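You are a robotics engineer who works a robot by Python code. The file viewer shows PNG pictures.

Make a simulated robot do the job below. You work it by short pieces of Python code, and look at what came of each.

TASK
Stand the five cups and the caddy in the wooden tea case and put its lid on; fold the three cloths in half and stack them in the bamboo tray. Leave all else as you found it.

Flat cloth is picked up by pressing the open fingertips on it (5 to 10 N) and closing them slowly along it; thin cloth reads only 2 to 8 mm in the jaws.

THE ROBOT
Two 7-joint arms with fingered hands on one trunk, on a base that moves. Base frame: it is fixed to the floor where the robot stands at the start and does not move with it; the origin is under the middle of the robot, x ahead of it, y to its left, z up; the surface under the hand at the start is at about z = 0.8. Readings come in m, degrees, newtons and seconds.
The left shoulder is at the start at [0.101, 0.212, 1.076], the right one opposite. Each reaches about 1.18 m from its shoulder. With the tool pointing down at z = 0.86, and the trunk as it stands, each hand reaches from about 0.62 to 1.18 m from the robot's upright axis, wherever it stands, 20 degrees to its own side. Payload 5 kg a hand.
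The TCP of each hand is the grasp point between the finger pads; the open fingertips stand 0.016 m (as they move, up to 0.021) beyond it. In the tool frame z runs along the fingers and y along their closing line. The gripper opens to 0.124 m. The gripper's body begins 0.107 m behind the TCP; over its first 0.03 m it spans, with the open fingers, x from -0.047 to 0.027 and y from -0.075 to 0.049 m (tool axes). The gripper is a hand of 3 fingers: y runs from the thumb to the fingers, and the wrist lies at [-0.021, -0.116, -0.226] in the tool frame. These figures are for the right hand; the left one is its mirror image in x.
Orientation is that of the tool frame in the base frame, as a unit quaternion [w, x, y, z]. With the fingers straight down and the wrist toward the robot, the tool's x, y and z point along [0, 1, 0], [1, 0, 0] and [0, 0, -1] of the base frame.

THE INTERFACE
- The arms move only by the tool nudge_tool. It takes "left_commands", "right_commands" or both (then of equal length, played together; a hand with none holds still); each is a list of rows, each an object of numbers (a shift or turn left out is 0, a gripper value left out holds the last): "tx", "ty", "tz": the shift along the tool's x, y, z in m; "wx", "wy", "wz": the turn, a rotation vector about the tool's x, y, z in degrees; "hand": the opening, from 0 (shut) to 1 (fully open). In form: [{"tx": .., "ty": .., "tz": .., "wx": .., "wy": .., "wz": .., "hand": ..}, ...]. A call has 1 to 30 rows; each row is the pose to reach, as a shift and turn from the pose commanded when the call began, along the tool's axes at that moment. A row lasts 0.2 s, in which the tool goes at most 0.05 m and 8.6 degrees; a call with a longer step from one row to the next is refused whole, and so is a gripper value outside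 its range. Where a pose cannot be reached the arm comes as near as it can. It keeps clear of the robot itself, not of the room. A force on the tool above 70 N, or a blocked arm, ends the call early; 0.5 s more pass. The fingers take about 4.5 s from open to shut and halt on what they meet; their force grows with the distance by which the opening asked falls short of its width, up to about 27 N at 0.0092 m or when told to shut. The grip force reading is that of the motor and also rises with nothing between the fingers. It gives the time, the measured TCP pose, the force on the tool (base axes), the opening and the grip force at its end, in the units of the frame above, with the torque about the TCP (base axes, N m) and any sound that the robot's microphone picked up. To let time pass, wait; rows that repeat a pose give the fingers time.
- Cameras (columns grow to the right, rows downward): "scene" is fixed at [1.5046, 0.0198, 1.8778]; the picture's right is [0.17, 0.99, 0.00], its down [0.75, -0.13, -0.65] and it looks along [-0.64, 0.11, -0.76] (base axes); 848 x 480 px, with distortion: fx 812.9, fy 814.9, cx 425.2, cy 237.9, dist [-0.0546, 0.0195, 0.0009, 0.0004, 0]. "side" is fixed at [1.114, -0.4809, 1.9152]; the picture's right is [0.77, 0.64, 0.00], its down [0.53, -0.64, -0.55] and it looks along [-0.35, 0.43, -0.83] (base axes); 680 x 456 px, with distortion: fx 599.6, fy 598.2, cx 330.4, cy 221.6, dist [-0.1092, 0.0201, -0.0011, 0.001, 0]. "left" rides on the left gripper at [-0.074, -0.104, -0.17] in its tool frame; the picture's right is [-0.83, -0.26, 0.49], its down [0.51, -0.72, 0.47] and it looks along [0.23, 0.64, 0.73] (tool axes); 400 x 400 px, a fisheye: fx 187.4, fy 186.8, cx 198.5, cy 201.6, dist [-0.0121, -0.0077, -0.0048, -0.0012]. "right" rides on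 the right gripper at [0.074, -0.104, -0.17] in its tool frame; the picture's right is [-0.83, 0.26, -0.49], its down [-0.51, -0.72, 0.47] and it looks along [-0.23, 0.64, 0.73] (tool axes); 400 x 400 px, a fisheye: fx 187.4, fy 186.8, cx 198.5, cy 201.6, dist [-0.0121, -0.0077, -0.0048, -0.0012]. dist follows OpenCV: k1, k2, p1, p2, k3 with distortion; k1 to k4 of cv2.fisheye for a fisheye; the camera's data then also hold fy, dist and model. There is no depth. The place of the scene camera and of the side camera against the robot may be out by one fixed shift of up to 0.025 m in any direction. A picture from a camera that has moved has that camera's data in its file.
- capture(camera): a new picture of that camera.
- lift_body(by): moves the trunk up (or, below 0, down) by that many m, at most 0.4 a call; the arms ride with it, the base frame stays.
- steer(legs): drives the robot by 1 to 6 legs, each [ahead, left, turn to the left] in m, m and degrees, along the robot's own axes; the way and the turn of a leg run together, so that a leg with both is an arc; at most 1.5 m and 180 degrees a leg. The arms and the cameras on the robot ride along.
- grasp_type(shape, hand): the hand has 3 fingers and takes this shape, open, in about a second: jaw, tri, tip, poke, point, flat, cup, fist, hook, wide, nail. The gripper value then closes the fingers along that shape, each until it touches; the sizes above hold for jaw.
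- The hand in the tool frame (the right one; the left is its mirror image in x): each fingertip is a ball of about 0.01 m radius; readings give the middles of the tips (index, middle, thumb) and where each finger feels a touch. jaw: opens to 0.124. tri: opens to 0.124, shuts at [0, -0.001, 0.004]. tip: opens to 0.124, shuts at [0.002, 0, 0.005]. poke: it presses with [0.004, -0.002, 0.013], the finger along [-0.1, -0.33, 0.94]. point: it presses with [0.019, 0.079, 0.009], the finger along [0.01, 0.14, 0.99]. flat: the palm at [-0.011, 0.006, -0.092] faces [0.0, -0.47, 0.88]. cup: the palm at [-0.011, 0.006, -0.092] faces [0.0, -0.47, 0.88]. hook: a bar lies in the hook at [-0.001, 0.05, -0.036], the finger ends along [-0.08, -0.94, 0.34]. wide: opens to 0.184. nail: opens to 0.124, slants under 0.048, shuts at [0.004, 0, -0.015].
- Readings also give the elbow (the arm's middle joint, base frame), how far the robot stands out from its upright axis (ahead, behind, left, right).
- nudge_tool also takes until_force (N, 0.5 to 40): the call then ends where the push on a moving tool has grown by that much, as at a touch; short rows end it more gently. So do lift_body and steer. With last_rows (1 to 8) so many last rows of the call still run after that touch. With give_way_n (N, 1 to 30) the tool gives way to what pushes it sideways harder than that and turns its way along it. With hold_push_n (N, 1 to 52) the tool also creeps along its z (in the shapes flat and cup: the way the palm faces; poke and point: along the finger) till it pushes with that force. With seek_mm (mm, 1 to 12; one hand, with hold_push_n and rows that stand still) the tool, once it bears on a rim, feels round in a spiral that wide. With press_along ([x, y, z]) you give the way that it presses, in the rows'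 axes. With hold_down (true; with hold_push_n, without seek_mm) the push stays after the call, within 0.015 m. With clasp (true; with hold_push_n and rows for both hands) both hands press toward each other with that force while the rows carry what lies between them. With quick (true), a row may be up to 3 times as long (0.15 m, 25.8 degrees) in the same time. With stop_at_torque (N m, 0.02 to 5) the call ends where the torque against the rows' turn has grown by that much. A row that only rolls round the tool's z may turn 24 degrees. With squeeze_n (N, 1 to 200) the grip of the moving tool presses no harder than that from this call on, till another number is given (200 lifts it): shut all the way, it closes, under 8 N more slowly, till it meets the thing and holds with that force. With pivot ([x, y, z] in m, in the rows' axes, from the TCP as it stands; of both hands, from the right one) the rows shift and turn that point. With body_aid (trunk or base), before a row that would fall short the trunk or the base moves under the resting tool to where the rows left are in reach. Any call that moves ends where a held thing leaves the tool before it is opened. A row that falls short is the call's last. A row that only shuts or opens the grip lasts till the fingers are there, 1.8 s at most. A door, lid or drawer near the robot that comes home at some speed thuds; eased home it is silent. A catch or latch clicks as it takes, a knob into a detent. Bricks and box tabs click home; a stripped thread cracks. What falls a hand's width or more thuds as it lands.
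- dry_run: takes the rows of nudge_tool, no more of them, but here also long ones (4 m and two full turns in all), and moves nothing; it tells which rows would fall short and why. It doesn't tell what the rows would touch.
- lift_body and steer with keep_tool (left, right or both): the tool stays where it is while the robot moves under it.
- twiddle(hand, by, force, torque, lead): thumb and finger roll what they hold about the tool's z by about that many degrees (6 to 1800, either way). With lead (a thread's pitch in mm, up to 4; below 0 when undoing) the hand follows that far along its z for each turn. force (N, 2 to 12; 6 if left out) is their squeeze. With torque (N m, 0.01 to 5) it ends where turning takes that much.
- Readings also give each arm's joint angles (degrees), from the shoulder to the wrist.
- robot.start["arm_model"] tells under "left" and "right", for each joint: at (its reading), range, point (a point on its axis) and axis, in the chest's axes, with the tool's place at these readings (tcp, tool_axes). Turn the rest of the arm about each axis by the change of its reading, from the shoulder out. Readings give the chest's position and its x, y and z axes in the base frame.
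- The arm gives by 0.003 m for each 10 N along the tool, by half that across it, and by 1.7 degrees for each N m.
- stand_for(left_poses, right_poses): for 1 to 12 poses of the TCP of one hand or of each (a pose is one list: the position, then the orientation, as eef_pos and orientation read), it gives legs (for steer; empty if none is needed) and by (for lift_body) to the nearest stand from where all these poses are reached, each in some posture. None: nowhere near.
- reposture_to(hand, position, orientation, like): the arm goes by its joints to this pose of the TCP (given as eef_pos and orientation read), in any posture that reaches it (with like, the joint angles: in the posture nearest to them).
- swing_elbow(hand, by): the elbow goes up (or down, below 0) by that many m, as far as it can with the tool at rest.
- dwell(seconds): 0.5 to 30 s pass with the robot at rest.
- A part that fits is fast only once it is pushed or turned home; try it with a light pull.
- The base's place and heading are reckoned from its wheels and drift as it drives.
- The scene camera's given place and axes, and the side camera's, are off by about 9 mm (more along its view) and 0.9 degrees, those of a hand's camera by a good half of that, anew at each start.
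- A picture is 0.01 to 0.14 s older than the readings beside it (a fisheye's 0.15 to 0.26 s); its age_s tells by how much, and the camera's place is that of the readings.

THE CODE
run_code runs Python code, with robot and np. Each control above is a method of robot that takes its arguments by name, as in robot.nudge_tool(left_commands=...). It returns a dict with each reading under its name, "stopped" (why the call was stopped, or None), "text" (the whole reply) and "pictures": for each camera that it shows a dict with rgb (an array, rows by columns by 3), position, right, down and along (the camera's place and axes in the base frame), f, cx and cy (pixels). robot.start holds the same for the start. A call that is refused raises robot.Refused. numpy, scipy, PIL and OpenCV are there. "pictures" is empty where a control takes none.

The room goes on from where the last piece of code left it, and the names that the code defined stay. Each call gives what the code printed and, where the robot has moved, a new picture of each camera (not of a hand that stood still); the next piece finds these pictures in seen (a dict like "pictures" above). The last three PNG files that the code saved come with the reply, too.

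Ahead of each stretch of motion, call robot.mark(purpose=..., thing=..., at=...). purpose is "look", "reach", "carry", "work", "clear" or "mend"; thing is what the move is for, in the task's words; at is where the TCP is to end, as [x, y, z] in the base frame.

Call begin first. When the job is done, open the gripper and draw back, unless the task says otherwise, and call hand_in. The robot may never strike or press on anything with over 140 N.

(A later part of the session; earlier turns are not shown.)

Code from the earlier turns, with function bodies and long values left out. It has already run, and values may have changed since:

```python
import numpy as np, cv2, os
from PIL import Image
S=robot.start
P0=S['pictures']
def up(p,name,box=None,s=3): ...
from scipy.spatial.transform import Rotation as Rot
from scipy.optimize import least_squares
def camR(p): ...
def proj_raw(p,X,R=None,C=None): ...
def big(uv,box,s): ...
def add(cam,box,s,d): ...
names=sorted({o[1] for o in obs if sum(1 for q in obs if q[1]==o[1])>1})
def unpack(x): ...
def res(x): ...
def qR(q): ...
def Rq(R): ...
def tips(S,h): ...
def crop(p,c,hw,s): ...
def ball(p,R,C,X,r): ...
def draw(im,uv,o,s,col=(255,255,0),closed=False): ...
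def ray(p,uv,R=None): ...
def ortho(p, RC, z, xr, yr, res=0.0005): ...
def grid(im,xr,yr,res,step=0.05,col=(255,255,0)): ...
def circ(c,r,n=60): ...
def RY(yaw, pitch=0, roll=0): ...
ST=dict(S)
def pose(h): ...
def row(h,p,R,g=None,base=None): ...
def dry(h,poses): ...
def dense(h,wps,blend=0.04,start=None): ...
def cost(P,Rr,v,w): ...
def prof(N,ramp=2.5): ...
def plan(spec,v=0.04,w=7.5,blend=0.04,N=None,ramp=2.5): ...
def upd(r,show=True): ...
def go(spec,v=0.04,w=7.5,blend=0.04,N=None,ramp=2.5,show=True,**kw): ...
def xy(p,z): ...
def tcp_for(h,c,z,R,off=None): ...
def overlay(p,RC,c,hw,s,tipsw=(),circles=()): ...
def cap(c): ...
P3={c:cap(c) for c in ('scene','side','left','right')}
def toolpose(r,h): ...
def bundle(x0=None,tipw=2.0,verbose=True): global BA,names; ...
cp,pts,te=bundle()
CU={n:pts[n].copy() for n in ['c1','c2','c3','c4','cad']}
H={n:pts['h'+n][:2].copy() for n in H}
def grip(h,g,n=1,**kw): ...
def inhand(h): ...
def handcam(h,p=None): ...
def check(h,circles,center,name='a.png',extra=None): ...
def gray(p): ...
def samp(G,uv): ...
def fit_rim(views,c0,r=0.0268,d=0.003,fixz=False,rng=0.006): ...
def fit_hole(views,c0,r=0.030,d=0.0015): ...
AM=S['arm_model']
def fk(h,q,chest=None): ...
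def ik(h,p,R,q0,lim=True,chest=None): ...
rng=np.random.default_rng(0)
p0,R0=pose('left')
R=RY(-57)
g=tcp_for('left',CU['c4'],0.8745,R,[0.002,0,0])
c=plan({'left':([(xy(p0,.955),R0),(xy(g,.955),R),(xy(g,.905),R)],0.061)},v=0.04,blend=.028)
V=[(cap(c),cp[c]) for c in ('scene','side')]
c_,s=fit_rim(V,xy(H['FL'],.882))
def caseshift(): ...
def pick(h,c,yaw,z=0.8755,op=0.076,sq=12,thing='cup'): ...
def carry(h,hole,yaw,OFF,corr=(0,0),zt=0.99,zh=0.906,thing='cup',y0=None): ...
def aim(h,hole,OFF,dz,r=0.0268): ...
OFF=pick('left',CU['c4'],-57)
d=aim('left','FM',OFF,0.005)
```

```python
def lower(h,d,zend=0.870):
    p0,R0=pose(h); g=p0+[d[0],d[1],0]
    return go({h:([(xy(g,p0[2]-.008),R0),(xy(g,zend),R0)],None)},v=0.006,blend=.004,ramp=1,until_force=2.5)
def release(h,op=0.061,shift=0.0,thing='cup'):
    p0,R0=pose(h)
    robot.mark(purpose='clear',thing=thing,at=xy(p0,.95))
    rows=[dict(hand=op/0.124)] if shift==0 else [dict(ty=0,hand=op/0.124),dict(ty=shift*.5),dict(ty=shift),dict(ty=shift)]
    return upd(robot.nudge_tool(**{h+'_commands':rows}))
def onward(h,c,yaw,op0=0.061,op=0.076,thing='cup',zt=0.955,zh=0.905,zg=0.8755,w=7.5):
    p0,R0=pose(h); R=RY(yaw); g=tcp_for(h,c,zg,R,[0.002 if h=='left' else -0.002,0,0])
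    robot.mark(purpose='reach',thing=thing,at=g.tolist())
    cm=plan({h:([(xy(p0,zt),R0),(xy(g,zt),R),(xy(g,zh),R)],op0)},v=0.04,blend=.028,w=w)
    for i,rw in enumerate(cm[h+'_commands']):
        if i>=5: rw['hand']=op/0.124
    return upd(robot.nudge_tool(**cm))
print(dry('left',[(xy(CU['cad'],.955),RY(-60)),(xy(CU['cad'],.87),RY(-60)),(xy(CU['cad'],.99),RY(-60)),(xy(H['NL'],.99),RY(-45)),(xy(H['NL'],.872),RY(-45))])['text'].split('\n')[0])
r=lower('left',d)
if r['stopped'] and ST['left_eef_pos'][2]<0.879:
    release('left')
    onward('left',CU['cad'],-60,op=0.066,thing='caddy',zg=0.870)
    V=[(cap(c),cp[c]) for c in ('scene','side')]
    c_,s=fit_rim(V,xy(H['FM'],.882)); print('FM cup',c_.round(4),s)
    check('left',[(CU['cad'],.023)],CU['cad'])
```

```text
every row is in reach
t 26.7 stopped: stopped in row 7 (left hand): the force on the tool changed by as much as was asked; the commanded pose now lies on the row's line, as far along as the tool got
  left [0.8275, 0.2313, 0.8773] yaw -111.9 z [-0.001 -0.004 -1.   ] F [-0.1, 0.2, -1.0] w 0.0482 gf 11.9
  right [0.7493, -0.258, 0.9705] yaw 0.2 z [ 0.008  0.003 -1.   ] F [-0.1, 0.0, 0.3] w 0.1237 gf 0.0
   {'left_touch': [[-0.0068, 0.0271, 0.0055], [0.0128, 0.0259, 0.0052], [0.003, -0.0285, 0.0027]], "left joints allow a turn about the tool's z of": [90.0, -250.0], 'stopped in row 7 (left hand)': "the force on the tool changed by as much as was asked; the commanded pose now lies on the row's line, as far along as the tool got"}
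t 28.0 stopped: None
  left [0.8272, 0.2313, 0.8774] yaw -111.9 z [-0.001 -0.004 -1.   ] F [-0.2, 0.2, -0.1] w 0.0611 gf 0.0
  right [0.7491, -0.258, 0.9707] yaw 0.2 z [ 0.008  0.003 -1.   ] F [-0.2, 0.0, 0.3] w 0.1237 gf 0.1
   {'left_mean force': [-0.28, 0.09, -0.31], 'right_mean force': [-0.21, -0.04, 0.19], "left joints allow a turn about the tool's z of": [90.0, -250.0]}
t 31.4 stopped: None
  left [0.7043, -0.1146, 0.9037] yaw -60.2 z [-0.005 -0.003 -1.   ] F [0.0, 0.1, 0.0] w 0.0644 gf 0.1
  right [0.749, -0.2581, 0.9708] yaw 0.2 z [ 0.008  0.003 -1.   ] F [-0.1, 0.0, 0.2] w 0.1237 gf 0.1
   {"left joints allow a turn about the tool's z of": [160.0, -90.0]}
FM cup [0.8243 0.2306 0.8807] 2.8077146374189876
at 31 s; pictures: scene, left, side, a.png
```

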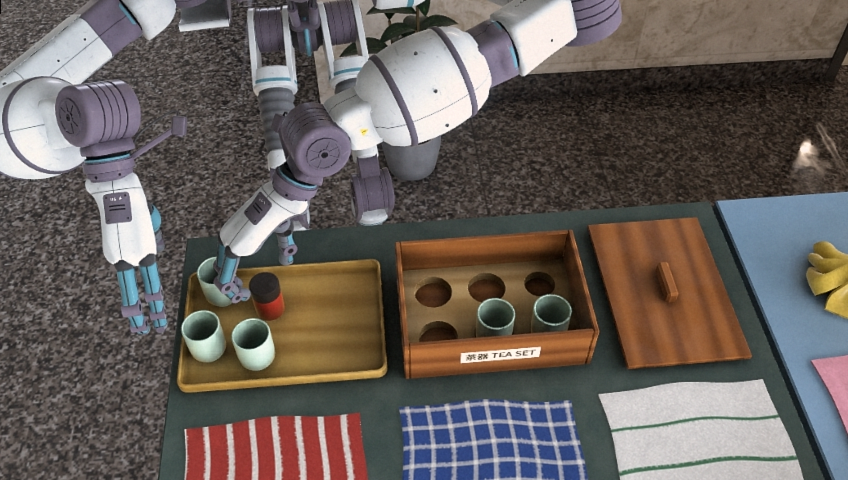

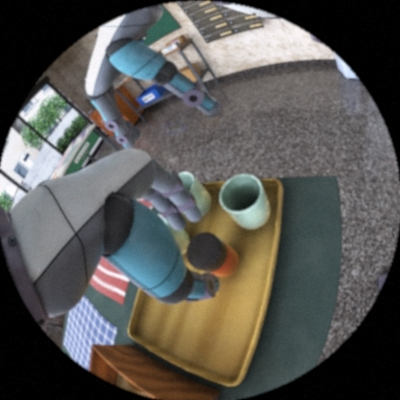

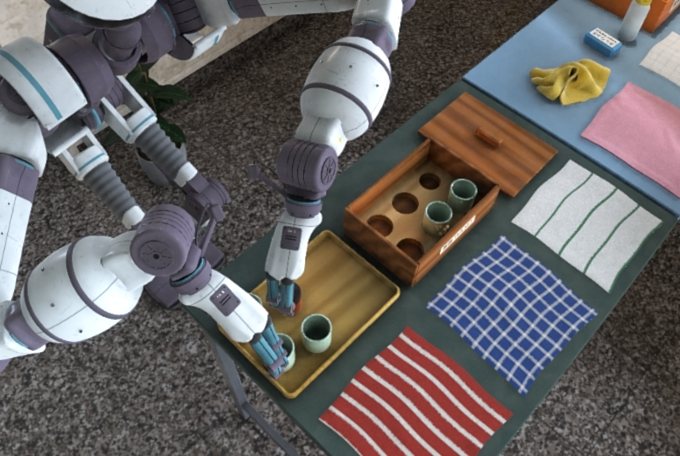

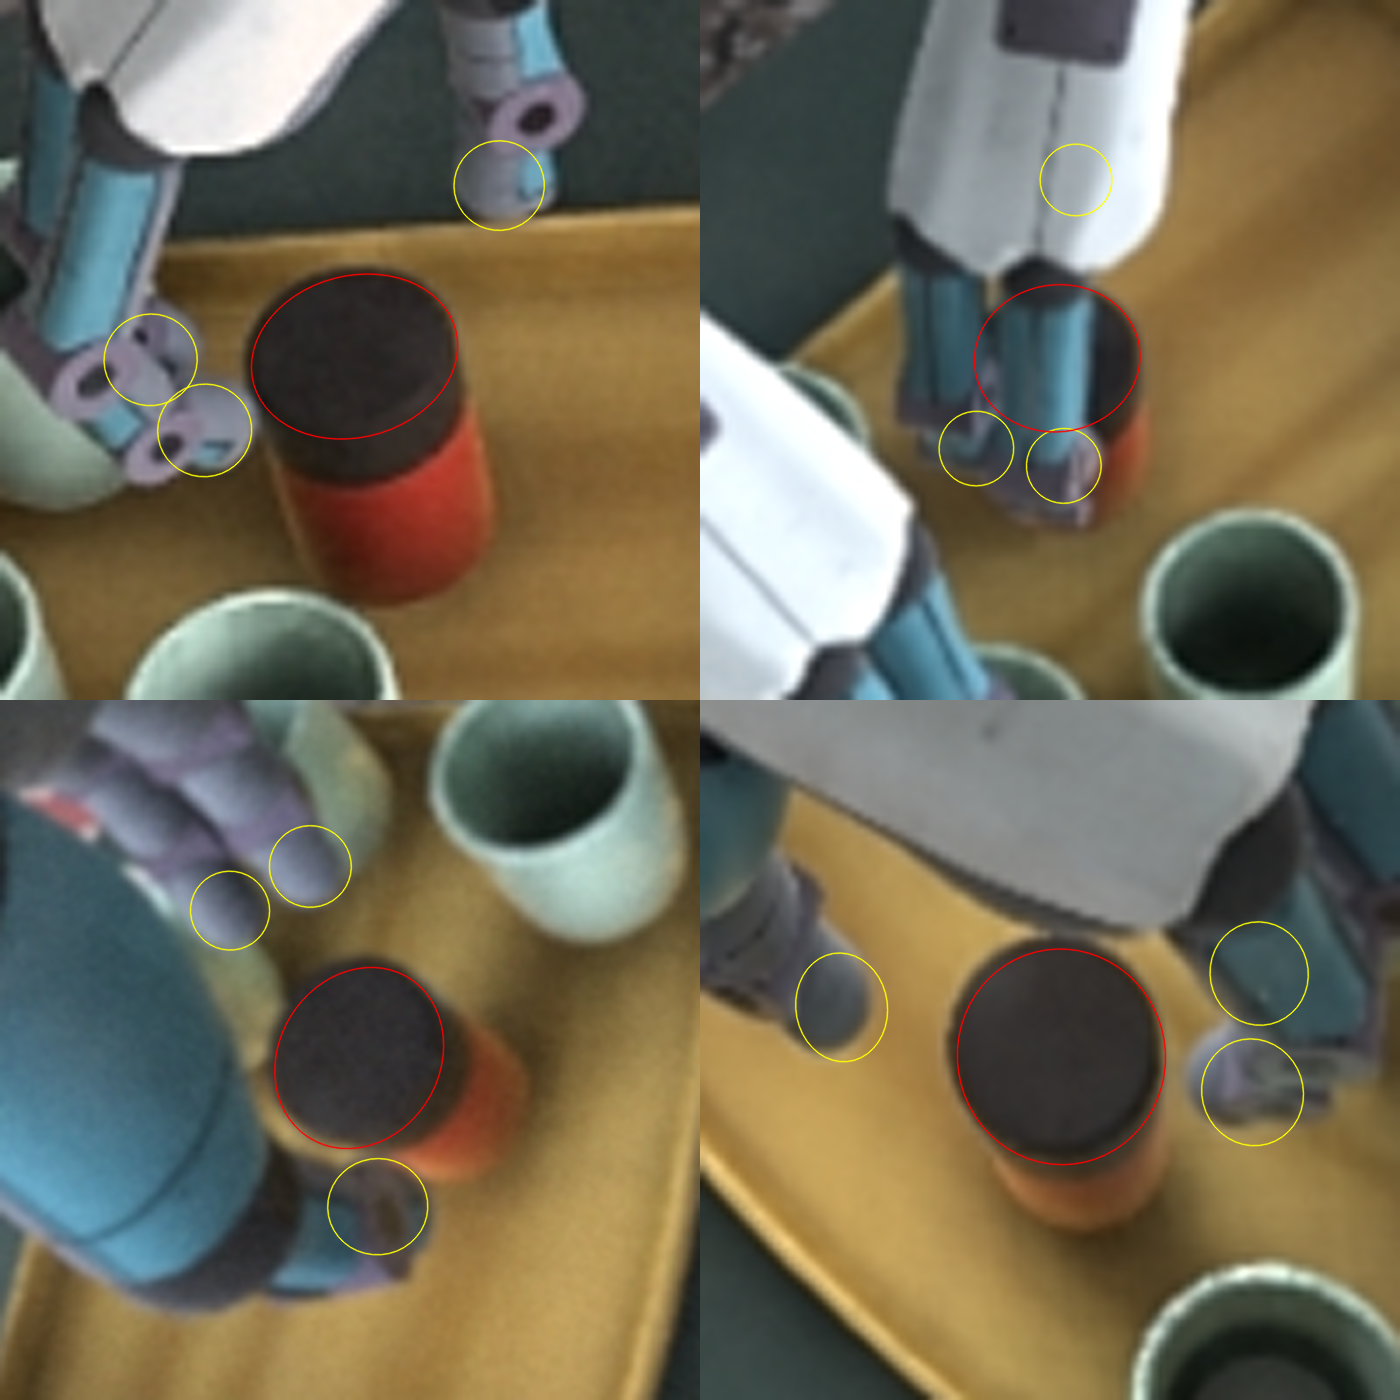

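```python
def meas(h): return np.array(ST[h+'_eef_pos'],float),qR(ST[h+'_orientation'])
CMD={'right':meas('right'),'left':(np.array(xy(tcp_for('left',CU['cad'],.87,RY(-60),[.002,0,0]),.905)),RY(-60))}
def pose(h): return CMD[h][0].copy(),CMD[h][1].copy()
def nudge(cm,show=True,**kw):
    r=robot.nudge_tool(**cm,**kw); upd(r,show)
    for h in ('left','right'):
        if h+'_commands' in cm:
            rw=cm[h+'_commands'][-1]; p0,R0=CMD[h]
            p=p0+R0@[rw.get(k,0) for k in('tx','ty','tz')]; R=R0@Rot.from_rotvec(np.radians([rw.get(k,0) for k in('wx','wy','wz')])).as_matrix()
            if r['stopped'] or 'hold_push_n' in kw or 'give_way_n' in kw or np.linalg.norm(p-meas(h)[0])>0.006: CMD[h]=meas(h)
            else: CMD[h]=(p,R)
    return r
def go(spec,v=0.04,w=7.5,blend=0.04,N=None,ramp=2.5,show=True,**kw):
    return nudge(plan(spec,v,w,blend,N,ramp),show,**kw)
def grip(h,g,n=1,**kw): return nudge({h+'_commands':[dict(hand=g/0.124)]*n},**kw)
def release(h,op=0.061,shift=0.0,thing='cup'):
    p0,R0=pose(h)
    robot.mark(purpose='clear',thing=thing,at=xy(p0,.95))
    rows=[dict(hand=op/0.124)] if shift==0 else [dict(ty=0,hand=op/0.124),dict(ty=shift*.5),dict(ty=shift),dict(ty=shift)]
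    return nudge({h+'_commands':rows})
def onward(h,c,yaw,op0=0.061,op=0.076,thing='cup',zt=0.955,zh=0.905,zg=0.8755,w=7.5):
    p0,R0=pose(h); R=RY(yaw); g=tcp_for(h,c,zg,R,[0.002 if h=='left' else -0.002,0,0])
    robot.mark(purpose='reach',thing=thing,at=g.tolist())
    cm=plan({h:([(xy(p0,zt),R0),(xy(g,zt),R),(xy(g,zh),R)],op0)},v=0.04,blend=.028,w=w)
    for i,rw in enumerate(cm[h+'_commands']):
        if i>=5: rw['hand']=op/0.124
    return nudge(cm)
OFF=pick('left',CU['cad'],-60,z=0.872,op=0.0645,thing='caddy')
r=carry('left','NL',-45,OFF,corr=(0.001,0.001),thing='caddy',zh=0.90,zt=0.985)
p0,R0=meas('left'); cc=p0+R0@OFF+[0,0,0.0065]
check('left',[(cc,.023),(cc-[0,0,.066],.022)]+[(xy(H[n],.8303),.030 if n!='NL' else .0245) for n in ('NL',)],cc-[0,0,.03])
```

```text
t 34.3 stopped: None
  left [0.7051, -0.1143, 0.8711] yaw -60.2 z [-0.006 -0.002 -1.   ] F [-0.2, 0.0, 0.0] w 0.0376 gf 8.0
  right [0.7492, -0.258, 0.9706] yaw 0.2 z [ 0.008  0.003 -1.   ] F [-0.2, -0.1, 0.3] w 0.1237 gf 0.1
   {'left_mean force': [-0.19, 0.14, 0.05], 'left_touch': [[-0.006, 0.0195, 0.0046], [0.0113, 0.0183, 0.0058], [0.0, -0.0251, 0.0033]], 'right_mean force': [-0.09, -0.01, 0.29], "left joints allow a turn about the tool's z of": [150.0, -100.0]}
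in hand [ 0.00118384 -0.00223715] 0.02289347742480904
t 38.3 stopped: None
  left [0.7464, 0.3234, 0.8991] yaw -45.3 z [ 0.  0. -1.] F [-0.1, 0.1, -1.0] w 0.0363 gf 11.8
  right [0.7492, -0.258, 0.9707] yaw 0.2 z [ 0.008  0.003 -1.   ] F [-0.1, 0.0, 0.4] w 0.1237 gf 0.1
   {'left_touch': [[-0.0067, 0.0195, 0.0061], [0.0119, 0.0192, 0.0057], [0.0007, -0.0233, 0.0037]], "left joints allow a turn about the tool's z of": [160.0, -170.0]}
at 38 s; pictures: scene, left, side, a.png
```

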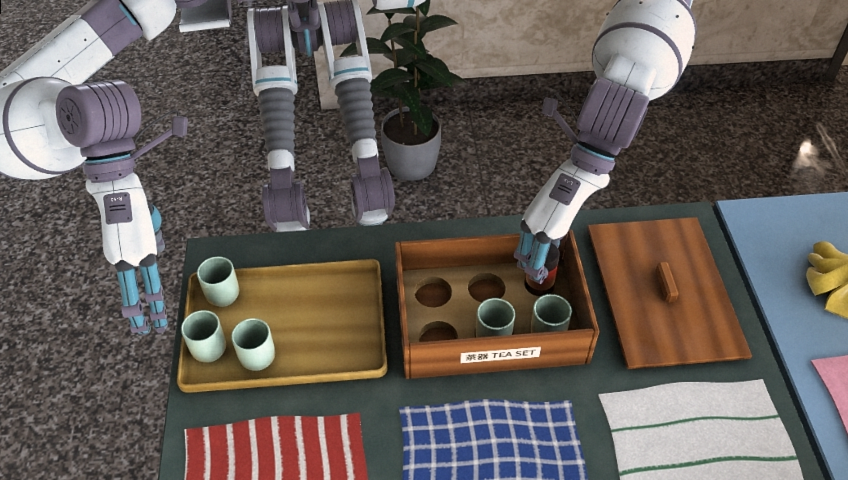

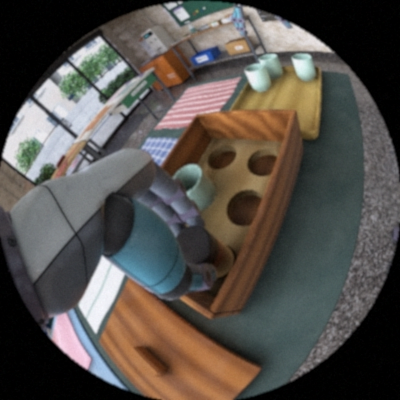

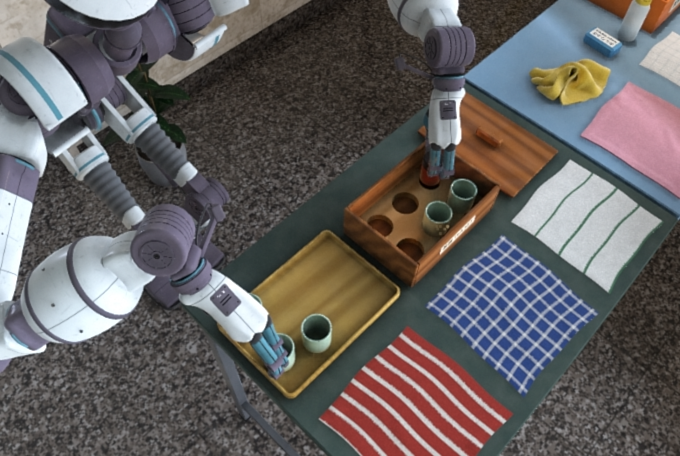

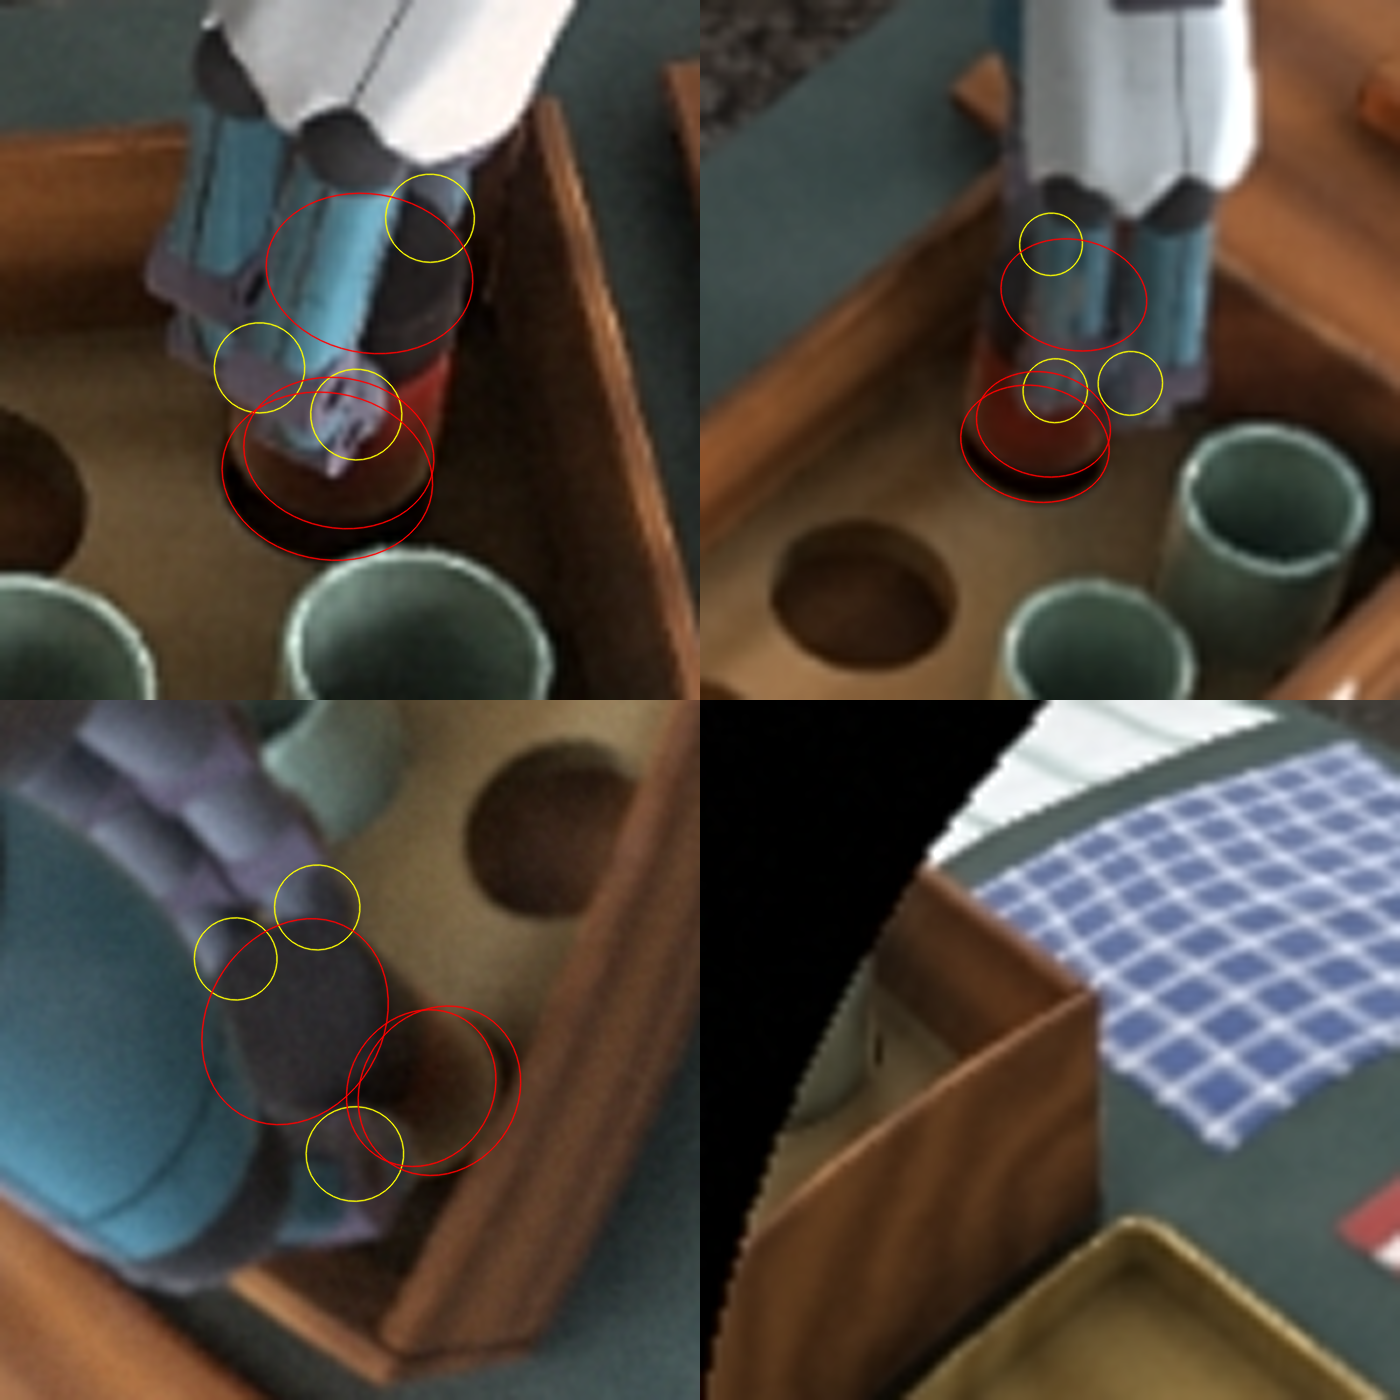

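```python
r=lower('left',(0.0003,0.0007),zend=0.866)
p0,R0=meas('left'); cc=p0+R0@OFF+[0,0,0.0065]
check('left',[(xy(H['NL'],.8303),.0245)],cc-[0,0,.03])
```

```text
t 40.4 stopped: stopped in row 7 (left hand): the force on the tool changed by as much as was asked; the commanded pose now lies on the row's line, as far along as the tool got
  left [0.7472, 0.3235, 0.872] yaw -45.3 z [ 0.  0. -1.] F [-0.1, 0.3, -0.4] w 0.0366 gf 12.5
  right [0.7491, -0.258, 0.9706] yaw 0.2 z [ 0.008  0.003 -1.   ] F [-0.3, 0.1, 0.3] w 0.1237 gf 0.0
   {'left_touch': [[-0.0058, 0.0205, 0.0044], [0.013, 0.019, 0.0052], [0.0016, -0.0248, 0.0041]], "left joints allow a turn about the tool's z of": [160.0, -170.0], 'stopped in row 7 (left hand)': "the force on the tool changed by as much as was asked; the commanded pose now lies on the row's line, as far along as the tool got"}
at 40 s; pictures: scene, left, side, a.png
```

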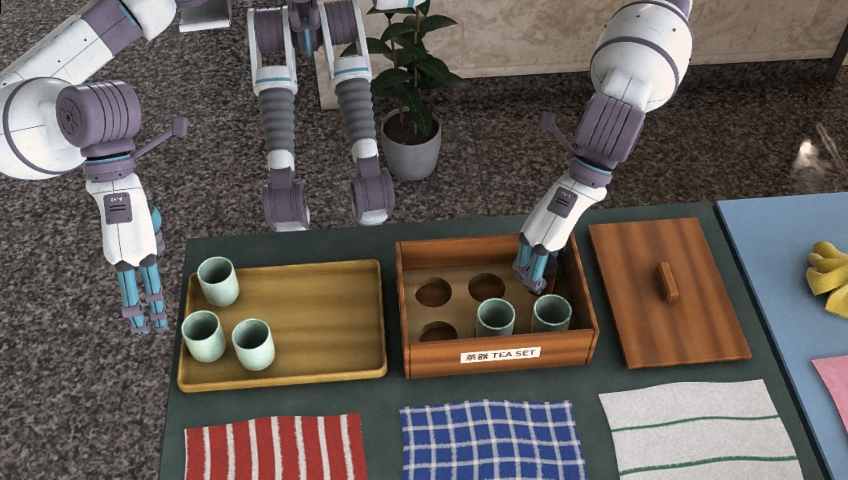

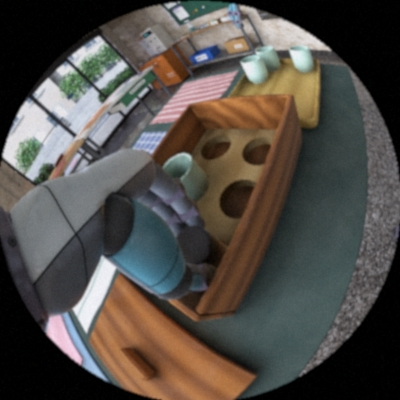

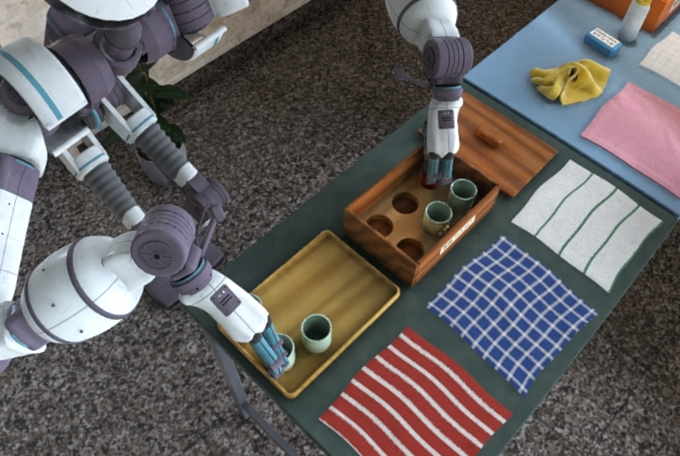

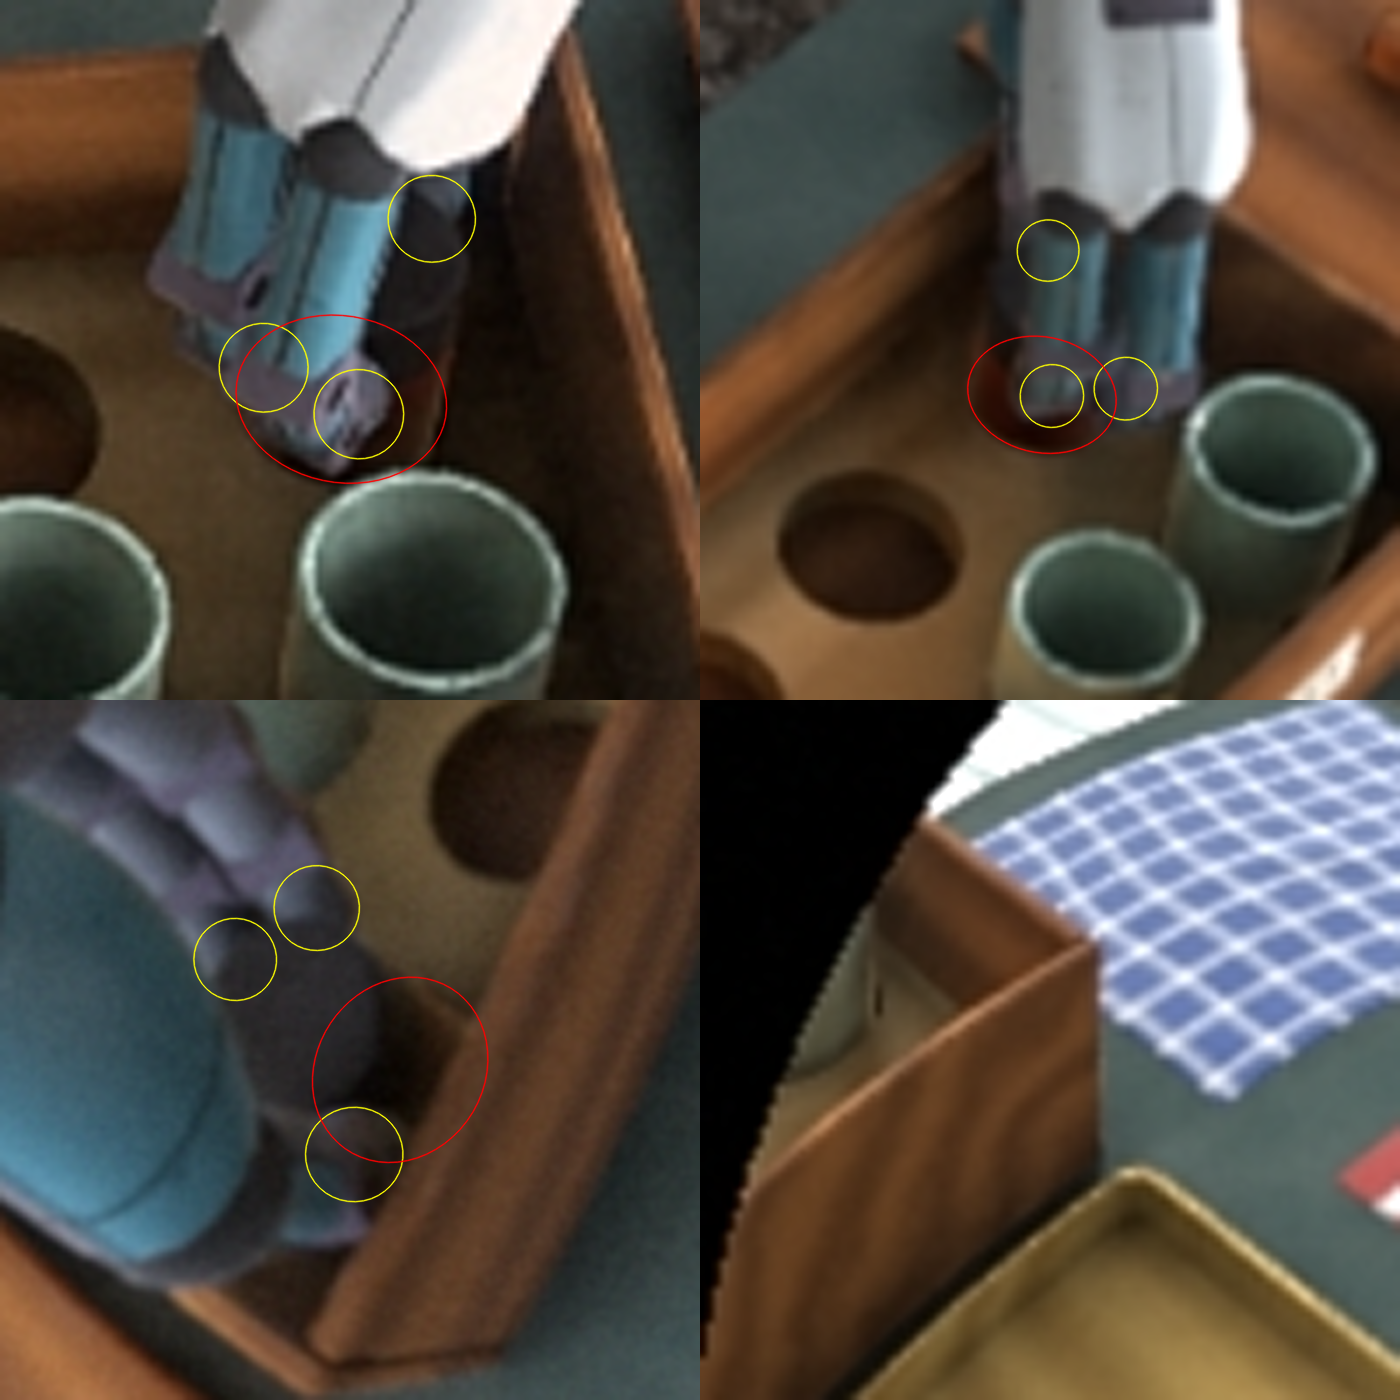

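```python
def tri(l):
    A=np.zeros((3,3));b=np.zeros(3)
    for p,RC,uv in l:
        d=ray(p,uv,RC[0])[0]; M=np.eye(3)-np.outer(d,d); A+=M; b+=M@RC[1]
    X=np.linalg.solve(A,b); return X,[ (proj_raw(p,X,*RC)[0]-uv).round(1) for p,RC,uv in l]
def onz(p,RC,uv,z):
    d=ray(p,uv,RC[0]); return RC[1]+d*((z-RC[1][2])/d[:,2])[:,None]
for n in names:
    if n[0] in 'lrbw': print(n,pts[n].round(4))
LC=np.mean([pts[n] for n in ('lNR','lNL','lFL','lFR')],0); print('lid centre',LC)
xr=(0.72,0.84);yr=(0.48,0.58)
rows=[]
pl,RCl=handcam('left')
for z in (0.8215,0.834,0.842):
    rows.append(np.vstack([grid(ortho(p,RC,z,xr,yr,.00025),xr,yr,.00025,.02) for p,RC in((P3['scene'],cp['scene']),(P3['side'],cp['side']),(pl,RCl))]))
Image.fromarray(np.hstack(rows)).save('a.png')
```

```text
bFL [1.2066 0.2831 0.808 ]
bFR [1.1739 0.0315 0.8067]
bNL [0.9489 0.3226 0.8072]
bNR [0.9175 0.0666 0.808 ]
lFL [0.9303 0.616  0.8206]
lFR [0.9162 0.4211 0.8208]
lNL [0.644  0.6403 0.8205]
lNR [0.6291 0.4439 0.8205]
rFL [ 1.1747 -0.0117  0.8076]
rFR [ 1.1617 -0.2702  0.8075]
rNL [0.915  0.0075 0.8071]
rNR [ 0.8998 -0.2503  0.8075]
wFR [1.2031 0.3444 0.8074]
wNL [0.9648 0.6235 0.8074]
wNR [0.946  0.3657 0.8078]
lid centre [0.77986553 0.53032285 0.82061572]
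at 40 s; pictures: a.png
```

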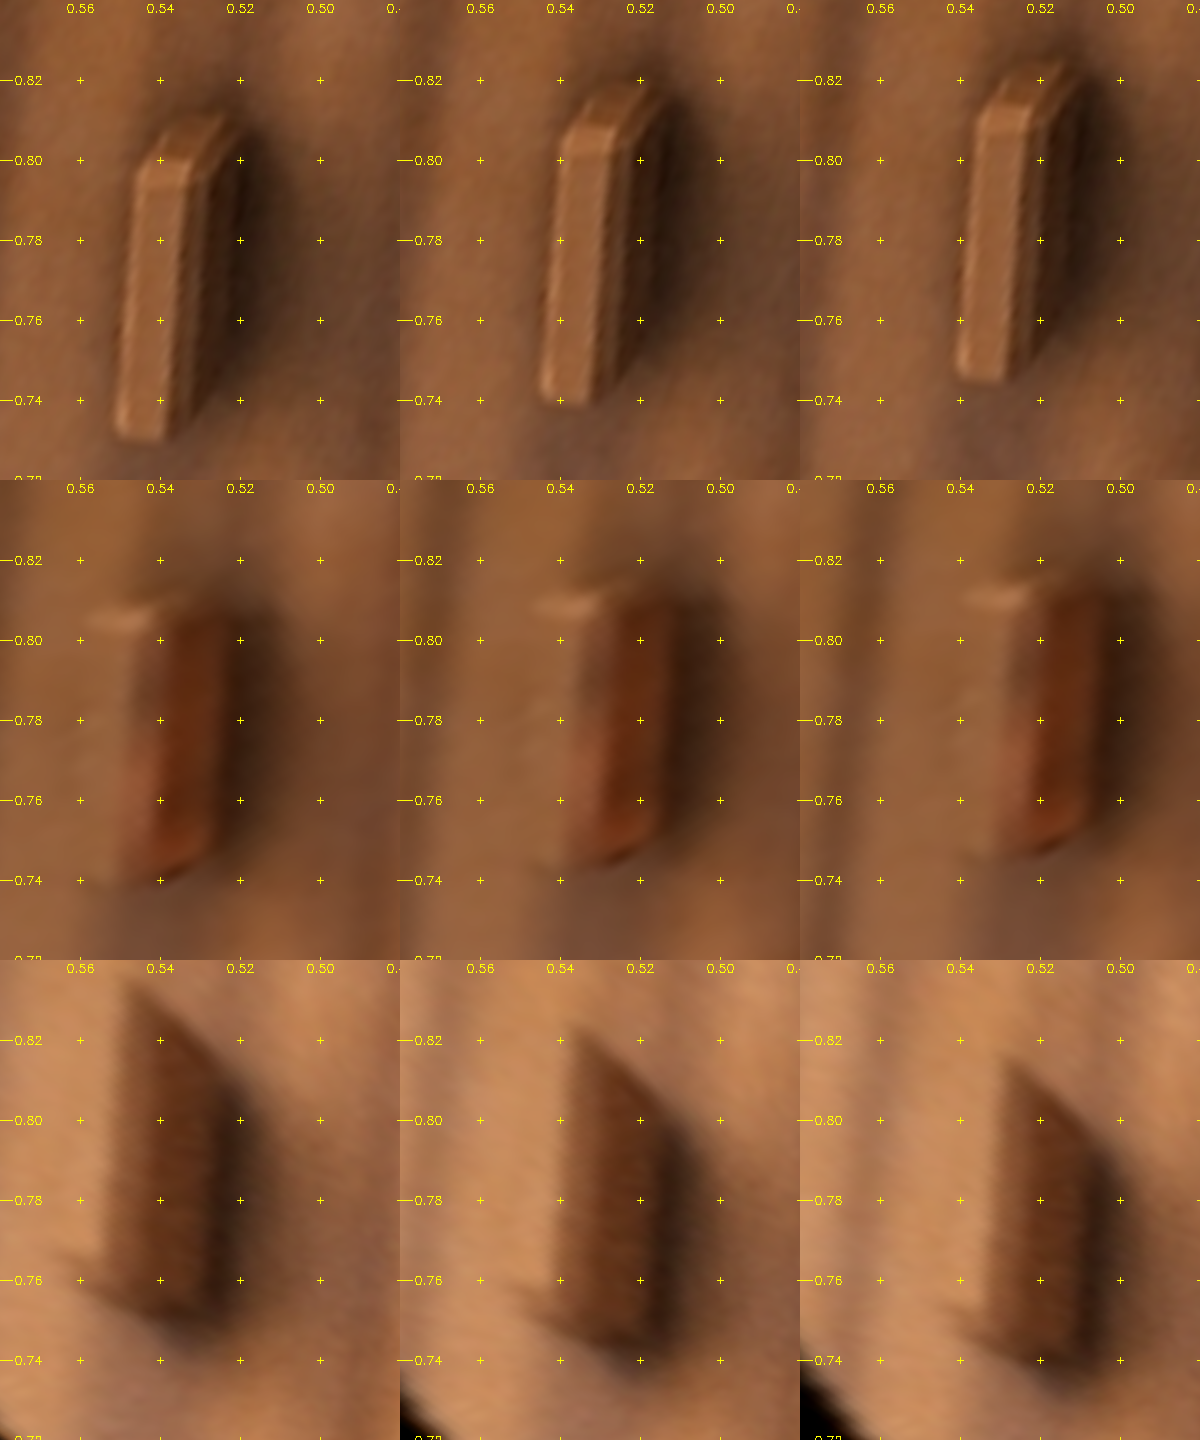

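```python
release('left',0.049,thing='caddy')
LC=np.array([0.7797,0.5304,0.8206])
p0,R0=pose('left'); Rl=RY(-94.5); gl=tcp_for('left',LC,0.839,Rl,[0.002,0,0])
Rr=RY(18); gr=tcp_for('right',CU['c2'],0.8765,Rr,[-0.002,0,0])
robot.mark(purpose='reach',thing='cup (right hand) and lid (left hand)',at=gr.tolist())
cm=plan({'left':([(xy(p0,.95),R0),(xy(gl,.95),Rl),(xy(gl,.872),Rl)],0.049),
         'right':([(xy(gr,.94),Rr),(xy(gr,.905),Rr)],0.076)},v=0.036,blend=.028)
for i,rw in enumerate(cm['left_commands']):
    if i>=6: rw['hand']=0.04/0.124
r=nudge(cm)
check('right',[(CU[n],.0285) for n in ('c1','c2','c3')],CU['c2'])
```

```text
t 41.6 stopped: None
  left [0.7477, 0.3231, 0.8718] yaw -45.3 z [-0.001  0.002 -1.   ] F [1.2, -0.8, -0.6] w 0.0492 gf 0.0
  right [0.7493, -0.2582, 0.9705] yaw 0.2 z [ 0.008  0.003 -1.   ] F [-0.1, -0.1, 0.6] w 0.1237 gf 0.0
   {'left_mean force': [0.39, -0.14, -0.15], 'left_touch': [None, None, [-0.0093, -0.0555, -0.0235]], 'right_mean force': [-0.22, 0.05, 0.39], "left joints allow a turn about the tool's z of": [160.0, -170.0]}
t 44.6 stopped: None
  left [0.7766, 0.5312, 0.8716] yaw -94.1 z [-0.    -0.002 -1.   ] F [0.1, 0.1, 0.1] w 0.0396 gf 0.0
  right [0.7706, -0.2103, 0.9047] yaw 18.1 z [ 0.003  0.    -1.   ] F [-0.3, 0.0, 0.5] w 0.0759 gf 0.0
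   {"left joints allow a turn about the tool's z of": [80.0, -260.0], "right joints allow a turn about the tool's z of": [330.0, -20.0]}
at 45 s; pictures: scene, right, left, side, a.png
```

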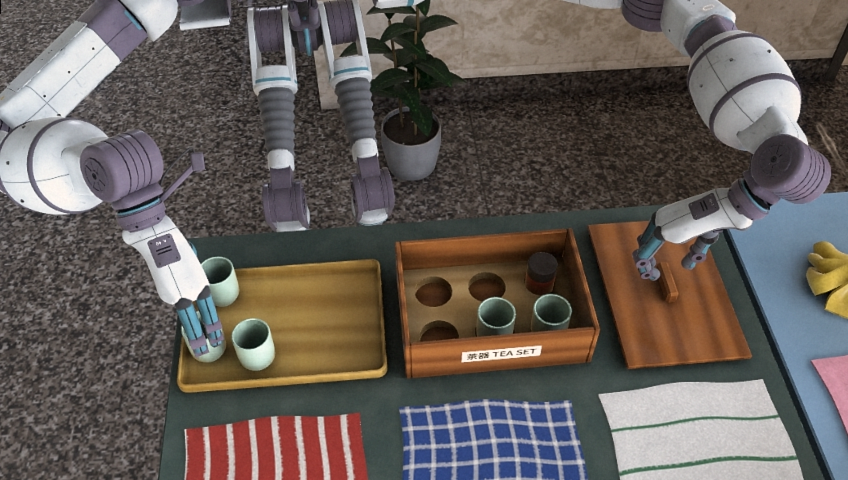

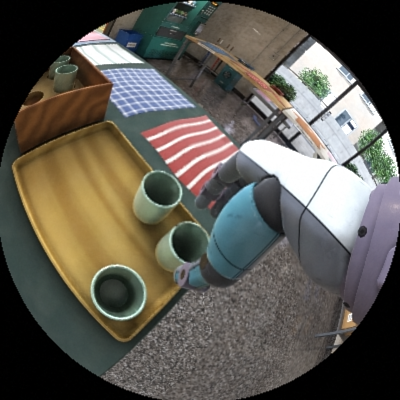

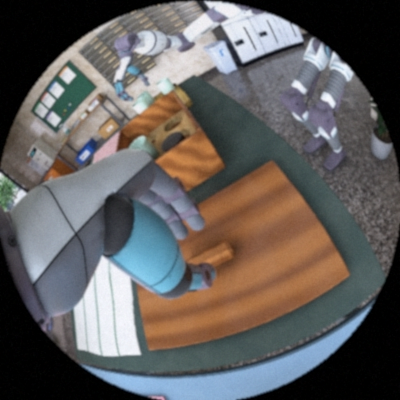

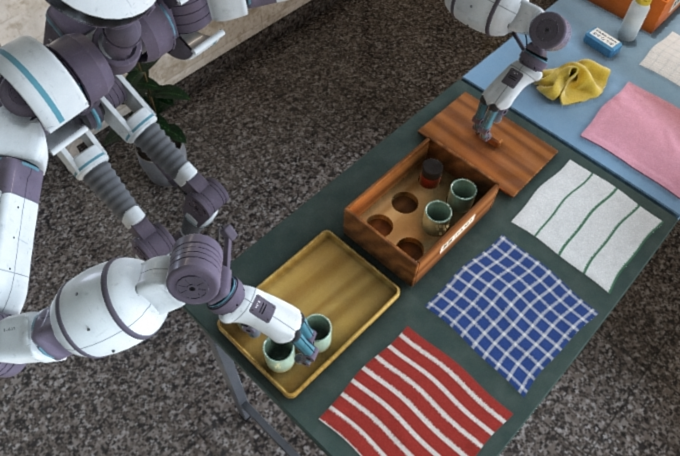

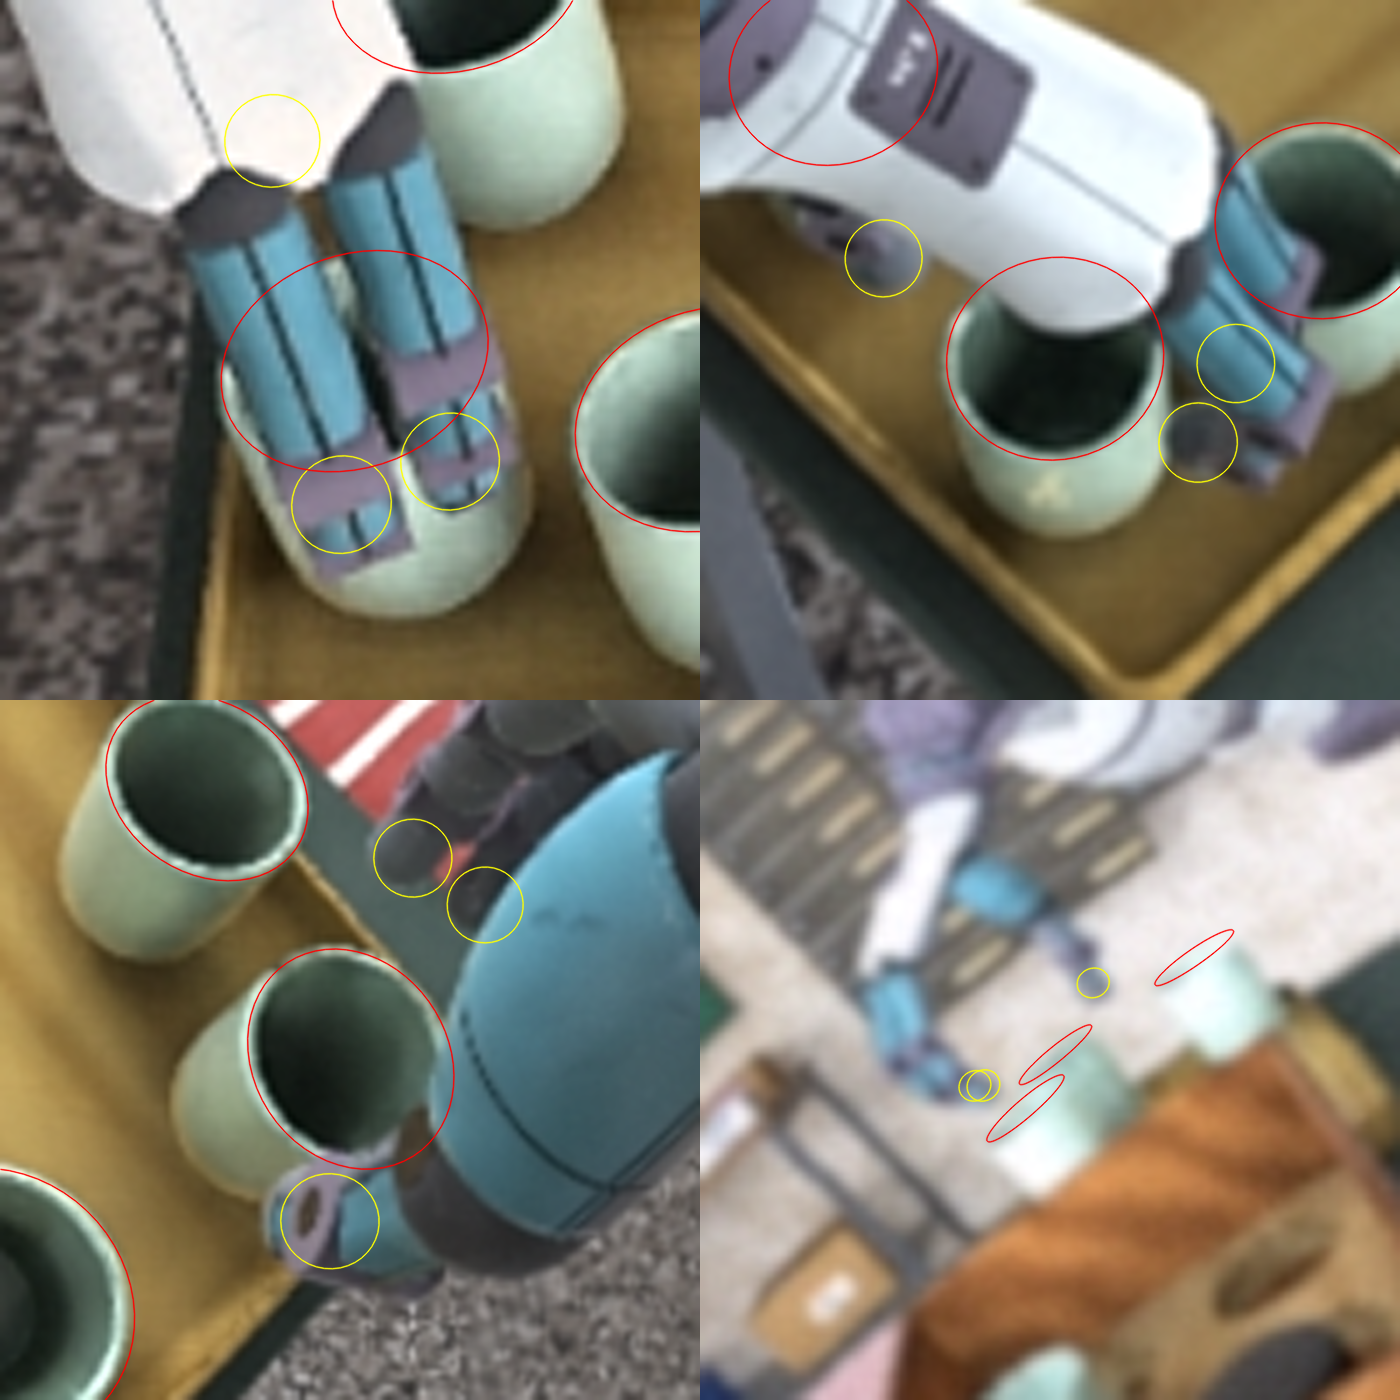

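```python
best=None
for y in (58,55,52,49):
    r=dry('right',[(xy(CU['c2'],.8765),RY(18)),(xy(CU['c2'],.99),RY(18)),(xy(H['NM'],.99),RY(y)),(xy(H['NM'],.875),RY(y))]); t=r['text'].split('\n')[0]; print(y,t)
    if t.startswith('every') and best is None: best=y
if best:
    OFF=pick('right',CU['c2'],18,z=0.8765)
    r=carry('right','NM',best-2,OFF,zh=0.907,y0=20)
    def aim(h,hole,OFF,dz,r=0.0268):
        p0,R0=meas(h); cc=p0+R0@OFF+[0,0,dz]
        V=[(cap(c),cp[c]) for c in ('scene','side')]
        c,s=fit_rim(V,cc); print('rim',c.round(4),((c-cc)*1000).round(1),round(s,2),'to hole',((H[hole]-c[:2])*1000).round(1))
        for v in V:
            c1,s=fit_rim([v],cc,fixz=True); print('  single',((c1-cc)*1000).round(1),round(s,2))
        check(h,[(c,.0285)]+[(xy(H[hole],.8303),.030)],cc-[0,0,.03])
        return H[hole]-c[:2]
    d=aim('right','NM',OFF,0.004)
    print(ST['right_joint angles'])
```

```text
58 every row is in reach
55 every row is in reach
52 every row is in reach
49 every row is in reach
t 47.4 stopped: None
  left [0.7763, 0.5315, 0.8722] yaw -94.1 z [-0.    -0.002 -1.   ] F [0.0, 0.1, 0.0] w 0.0396 gf 0.0
  right [0.7704, -0.21, 0.8767] yaw 18.1 z [ 0.003  0.    -1.   ] F [-0.6, -0.2, 0.7] w 0.0469 gf 12.5
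   {'left_mean force': [0.1, 0.11, -0.04], 'right_mean force': [-0.21, -0.06, 0.38], 'right_touch': [[0.0057, 0.025, 0.0047], [-0.0138, 0.0255, 0.0049], [-0.0005, -0.0296, 0.0021]], "right joints allow a turn about the tool's z of": [330.0, -20.0]}
in hand [-0.00473505 -0.00146708] 0.028449899134138333
t 51.7 stopped: None
  left [0.7767, 0.5312, 0.8722] yaw -94.1 z [-0.    -0.002 -1.   ] F [0.1, 0.1, -0.2] w 0.0396 gf 0.0
  right [0.7341, 0.2418, 0.9066] yaw 56.1 z [-0.001  0.002 -1.   ] F [-0.1, -0.1, -0.6] w 0.0479 gf 11.4
   {'right_touch': [[0.0066, 0.0252, 0.0047], [-0.0137, 0.025, 0.005], [0.0003, -0.0293, 0.003]], "right joints allow a turn about the tool's z of": [350.0, -10.0]}
rim [0.7354 0.2358 0.9112] [-1.8 -2.1  0.6] 1.82 to hole [3.  1.7]
  single [-2.1 -2.   0. ] 1.05
  single [-2.4 -1.5  0. ] 0.77
[115.3, 11.3, -69.4, 93.6, -114.3, 74.2, -157.8]
at 52 s; pictures: scene, right, side, a.png
```

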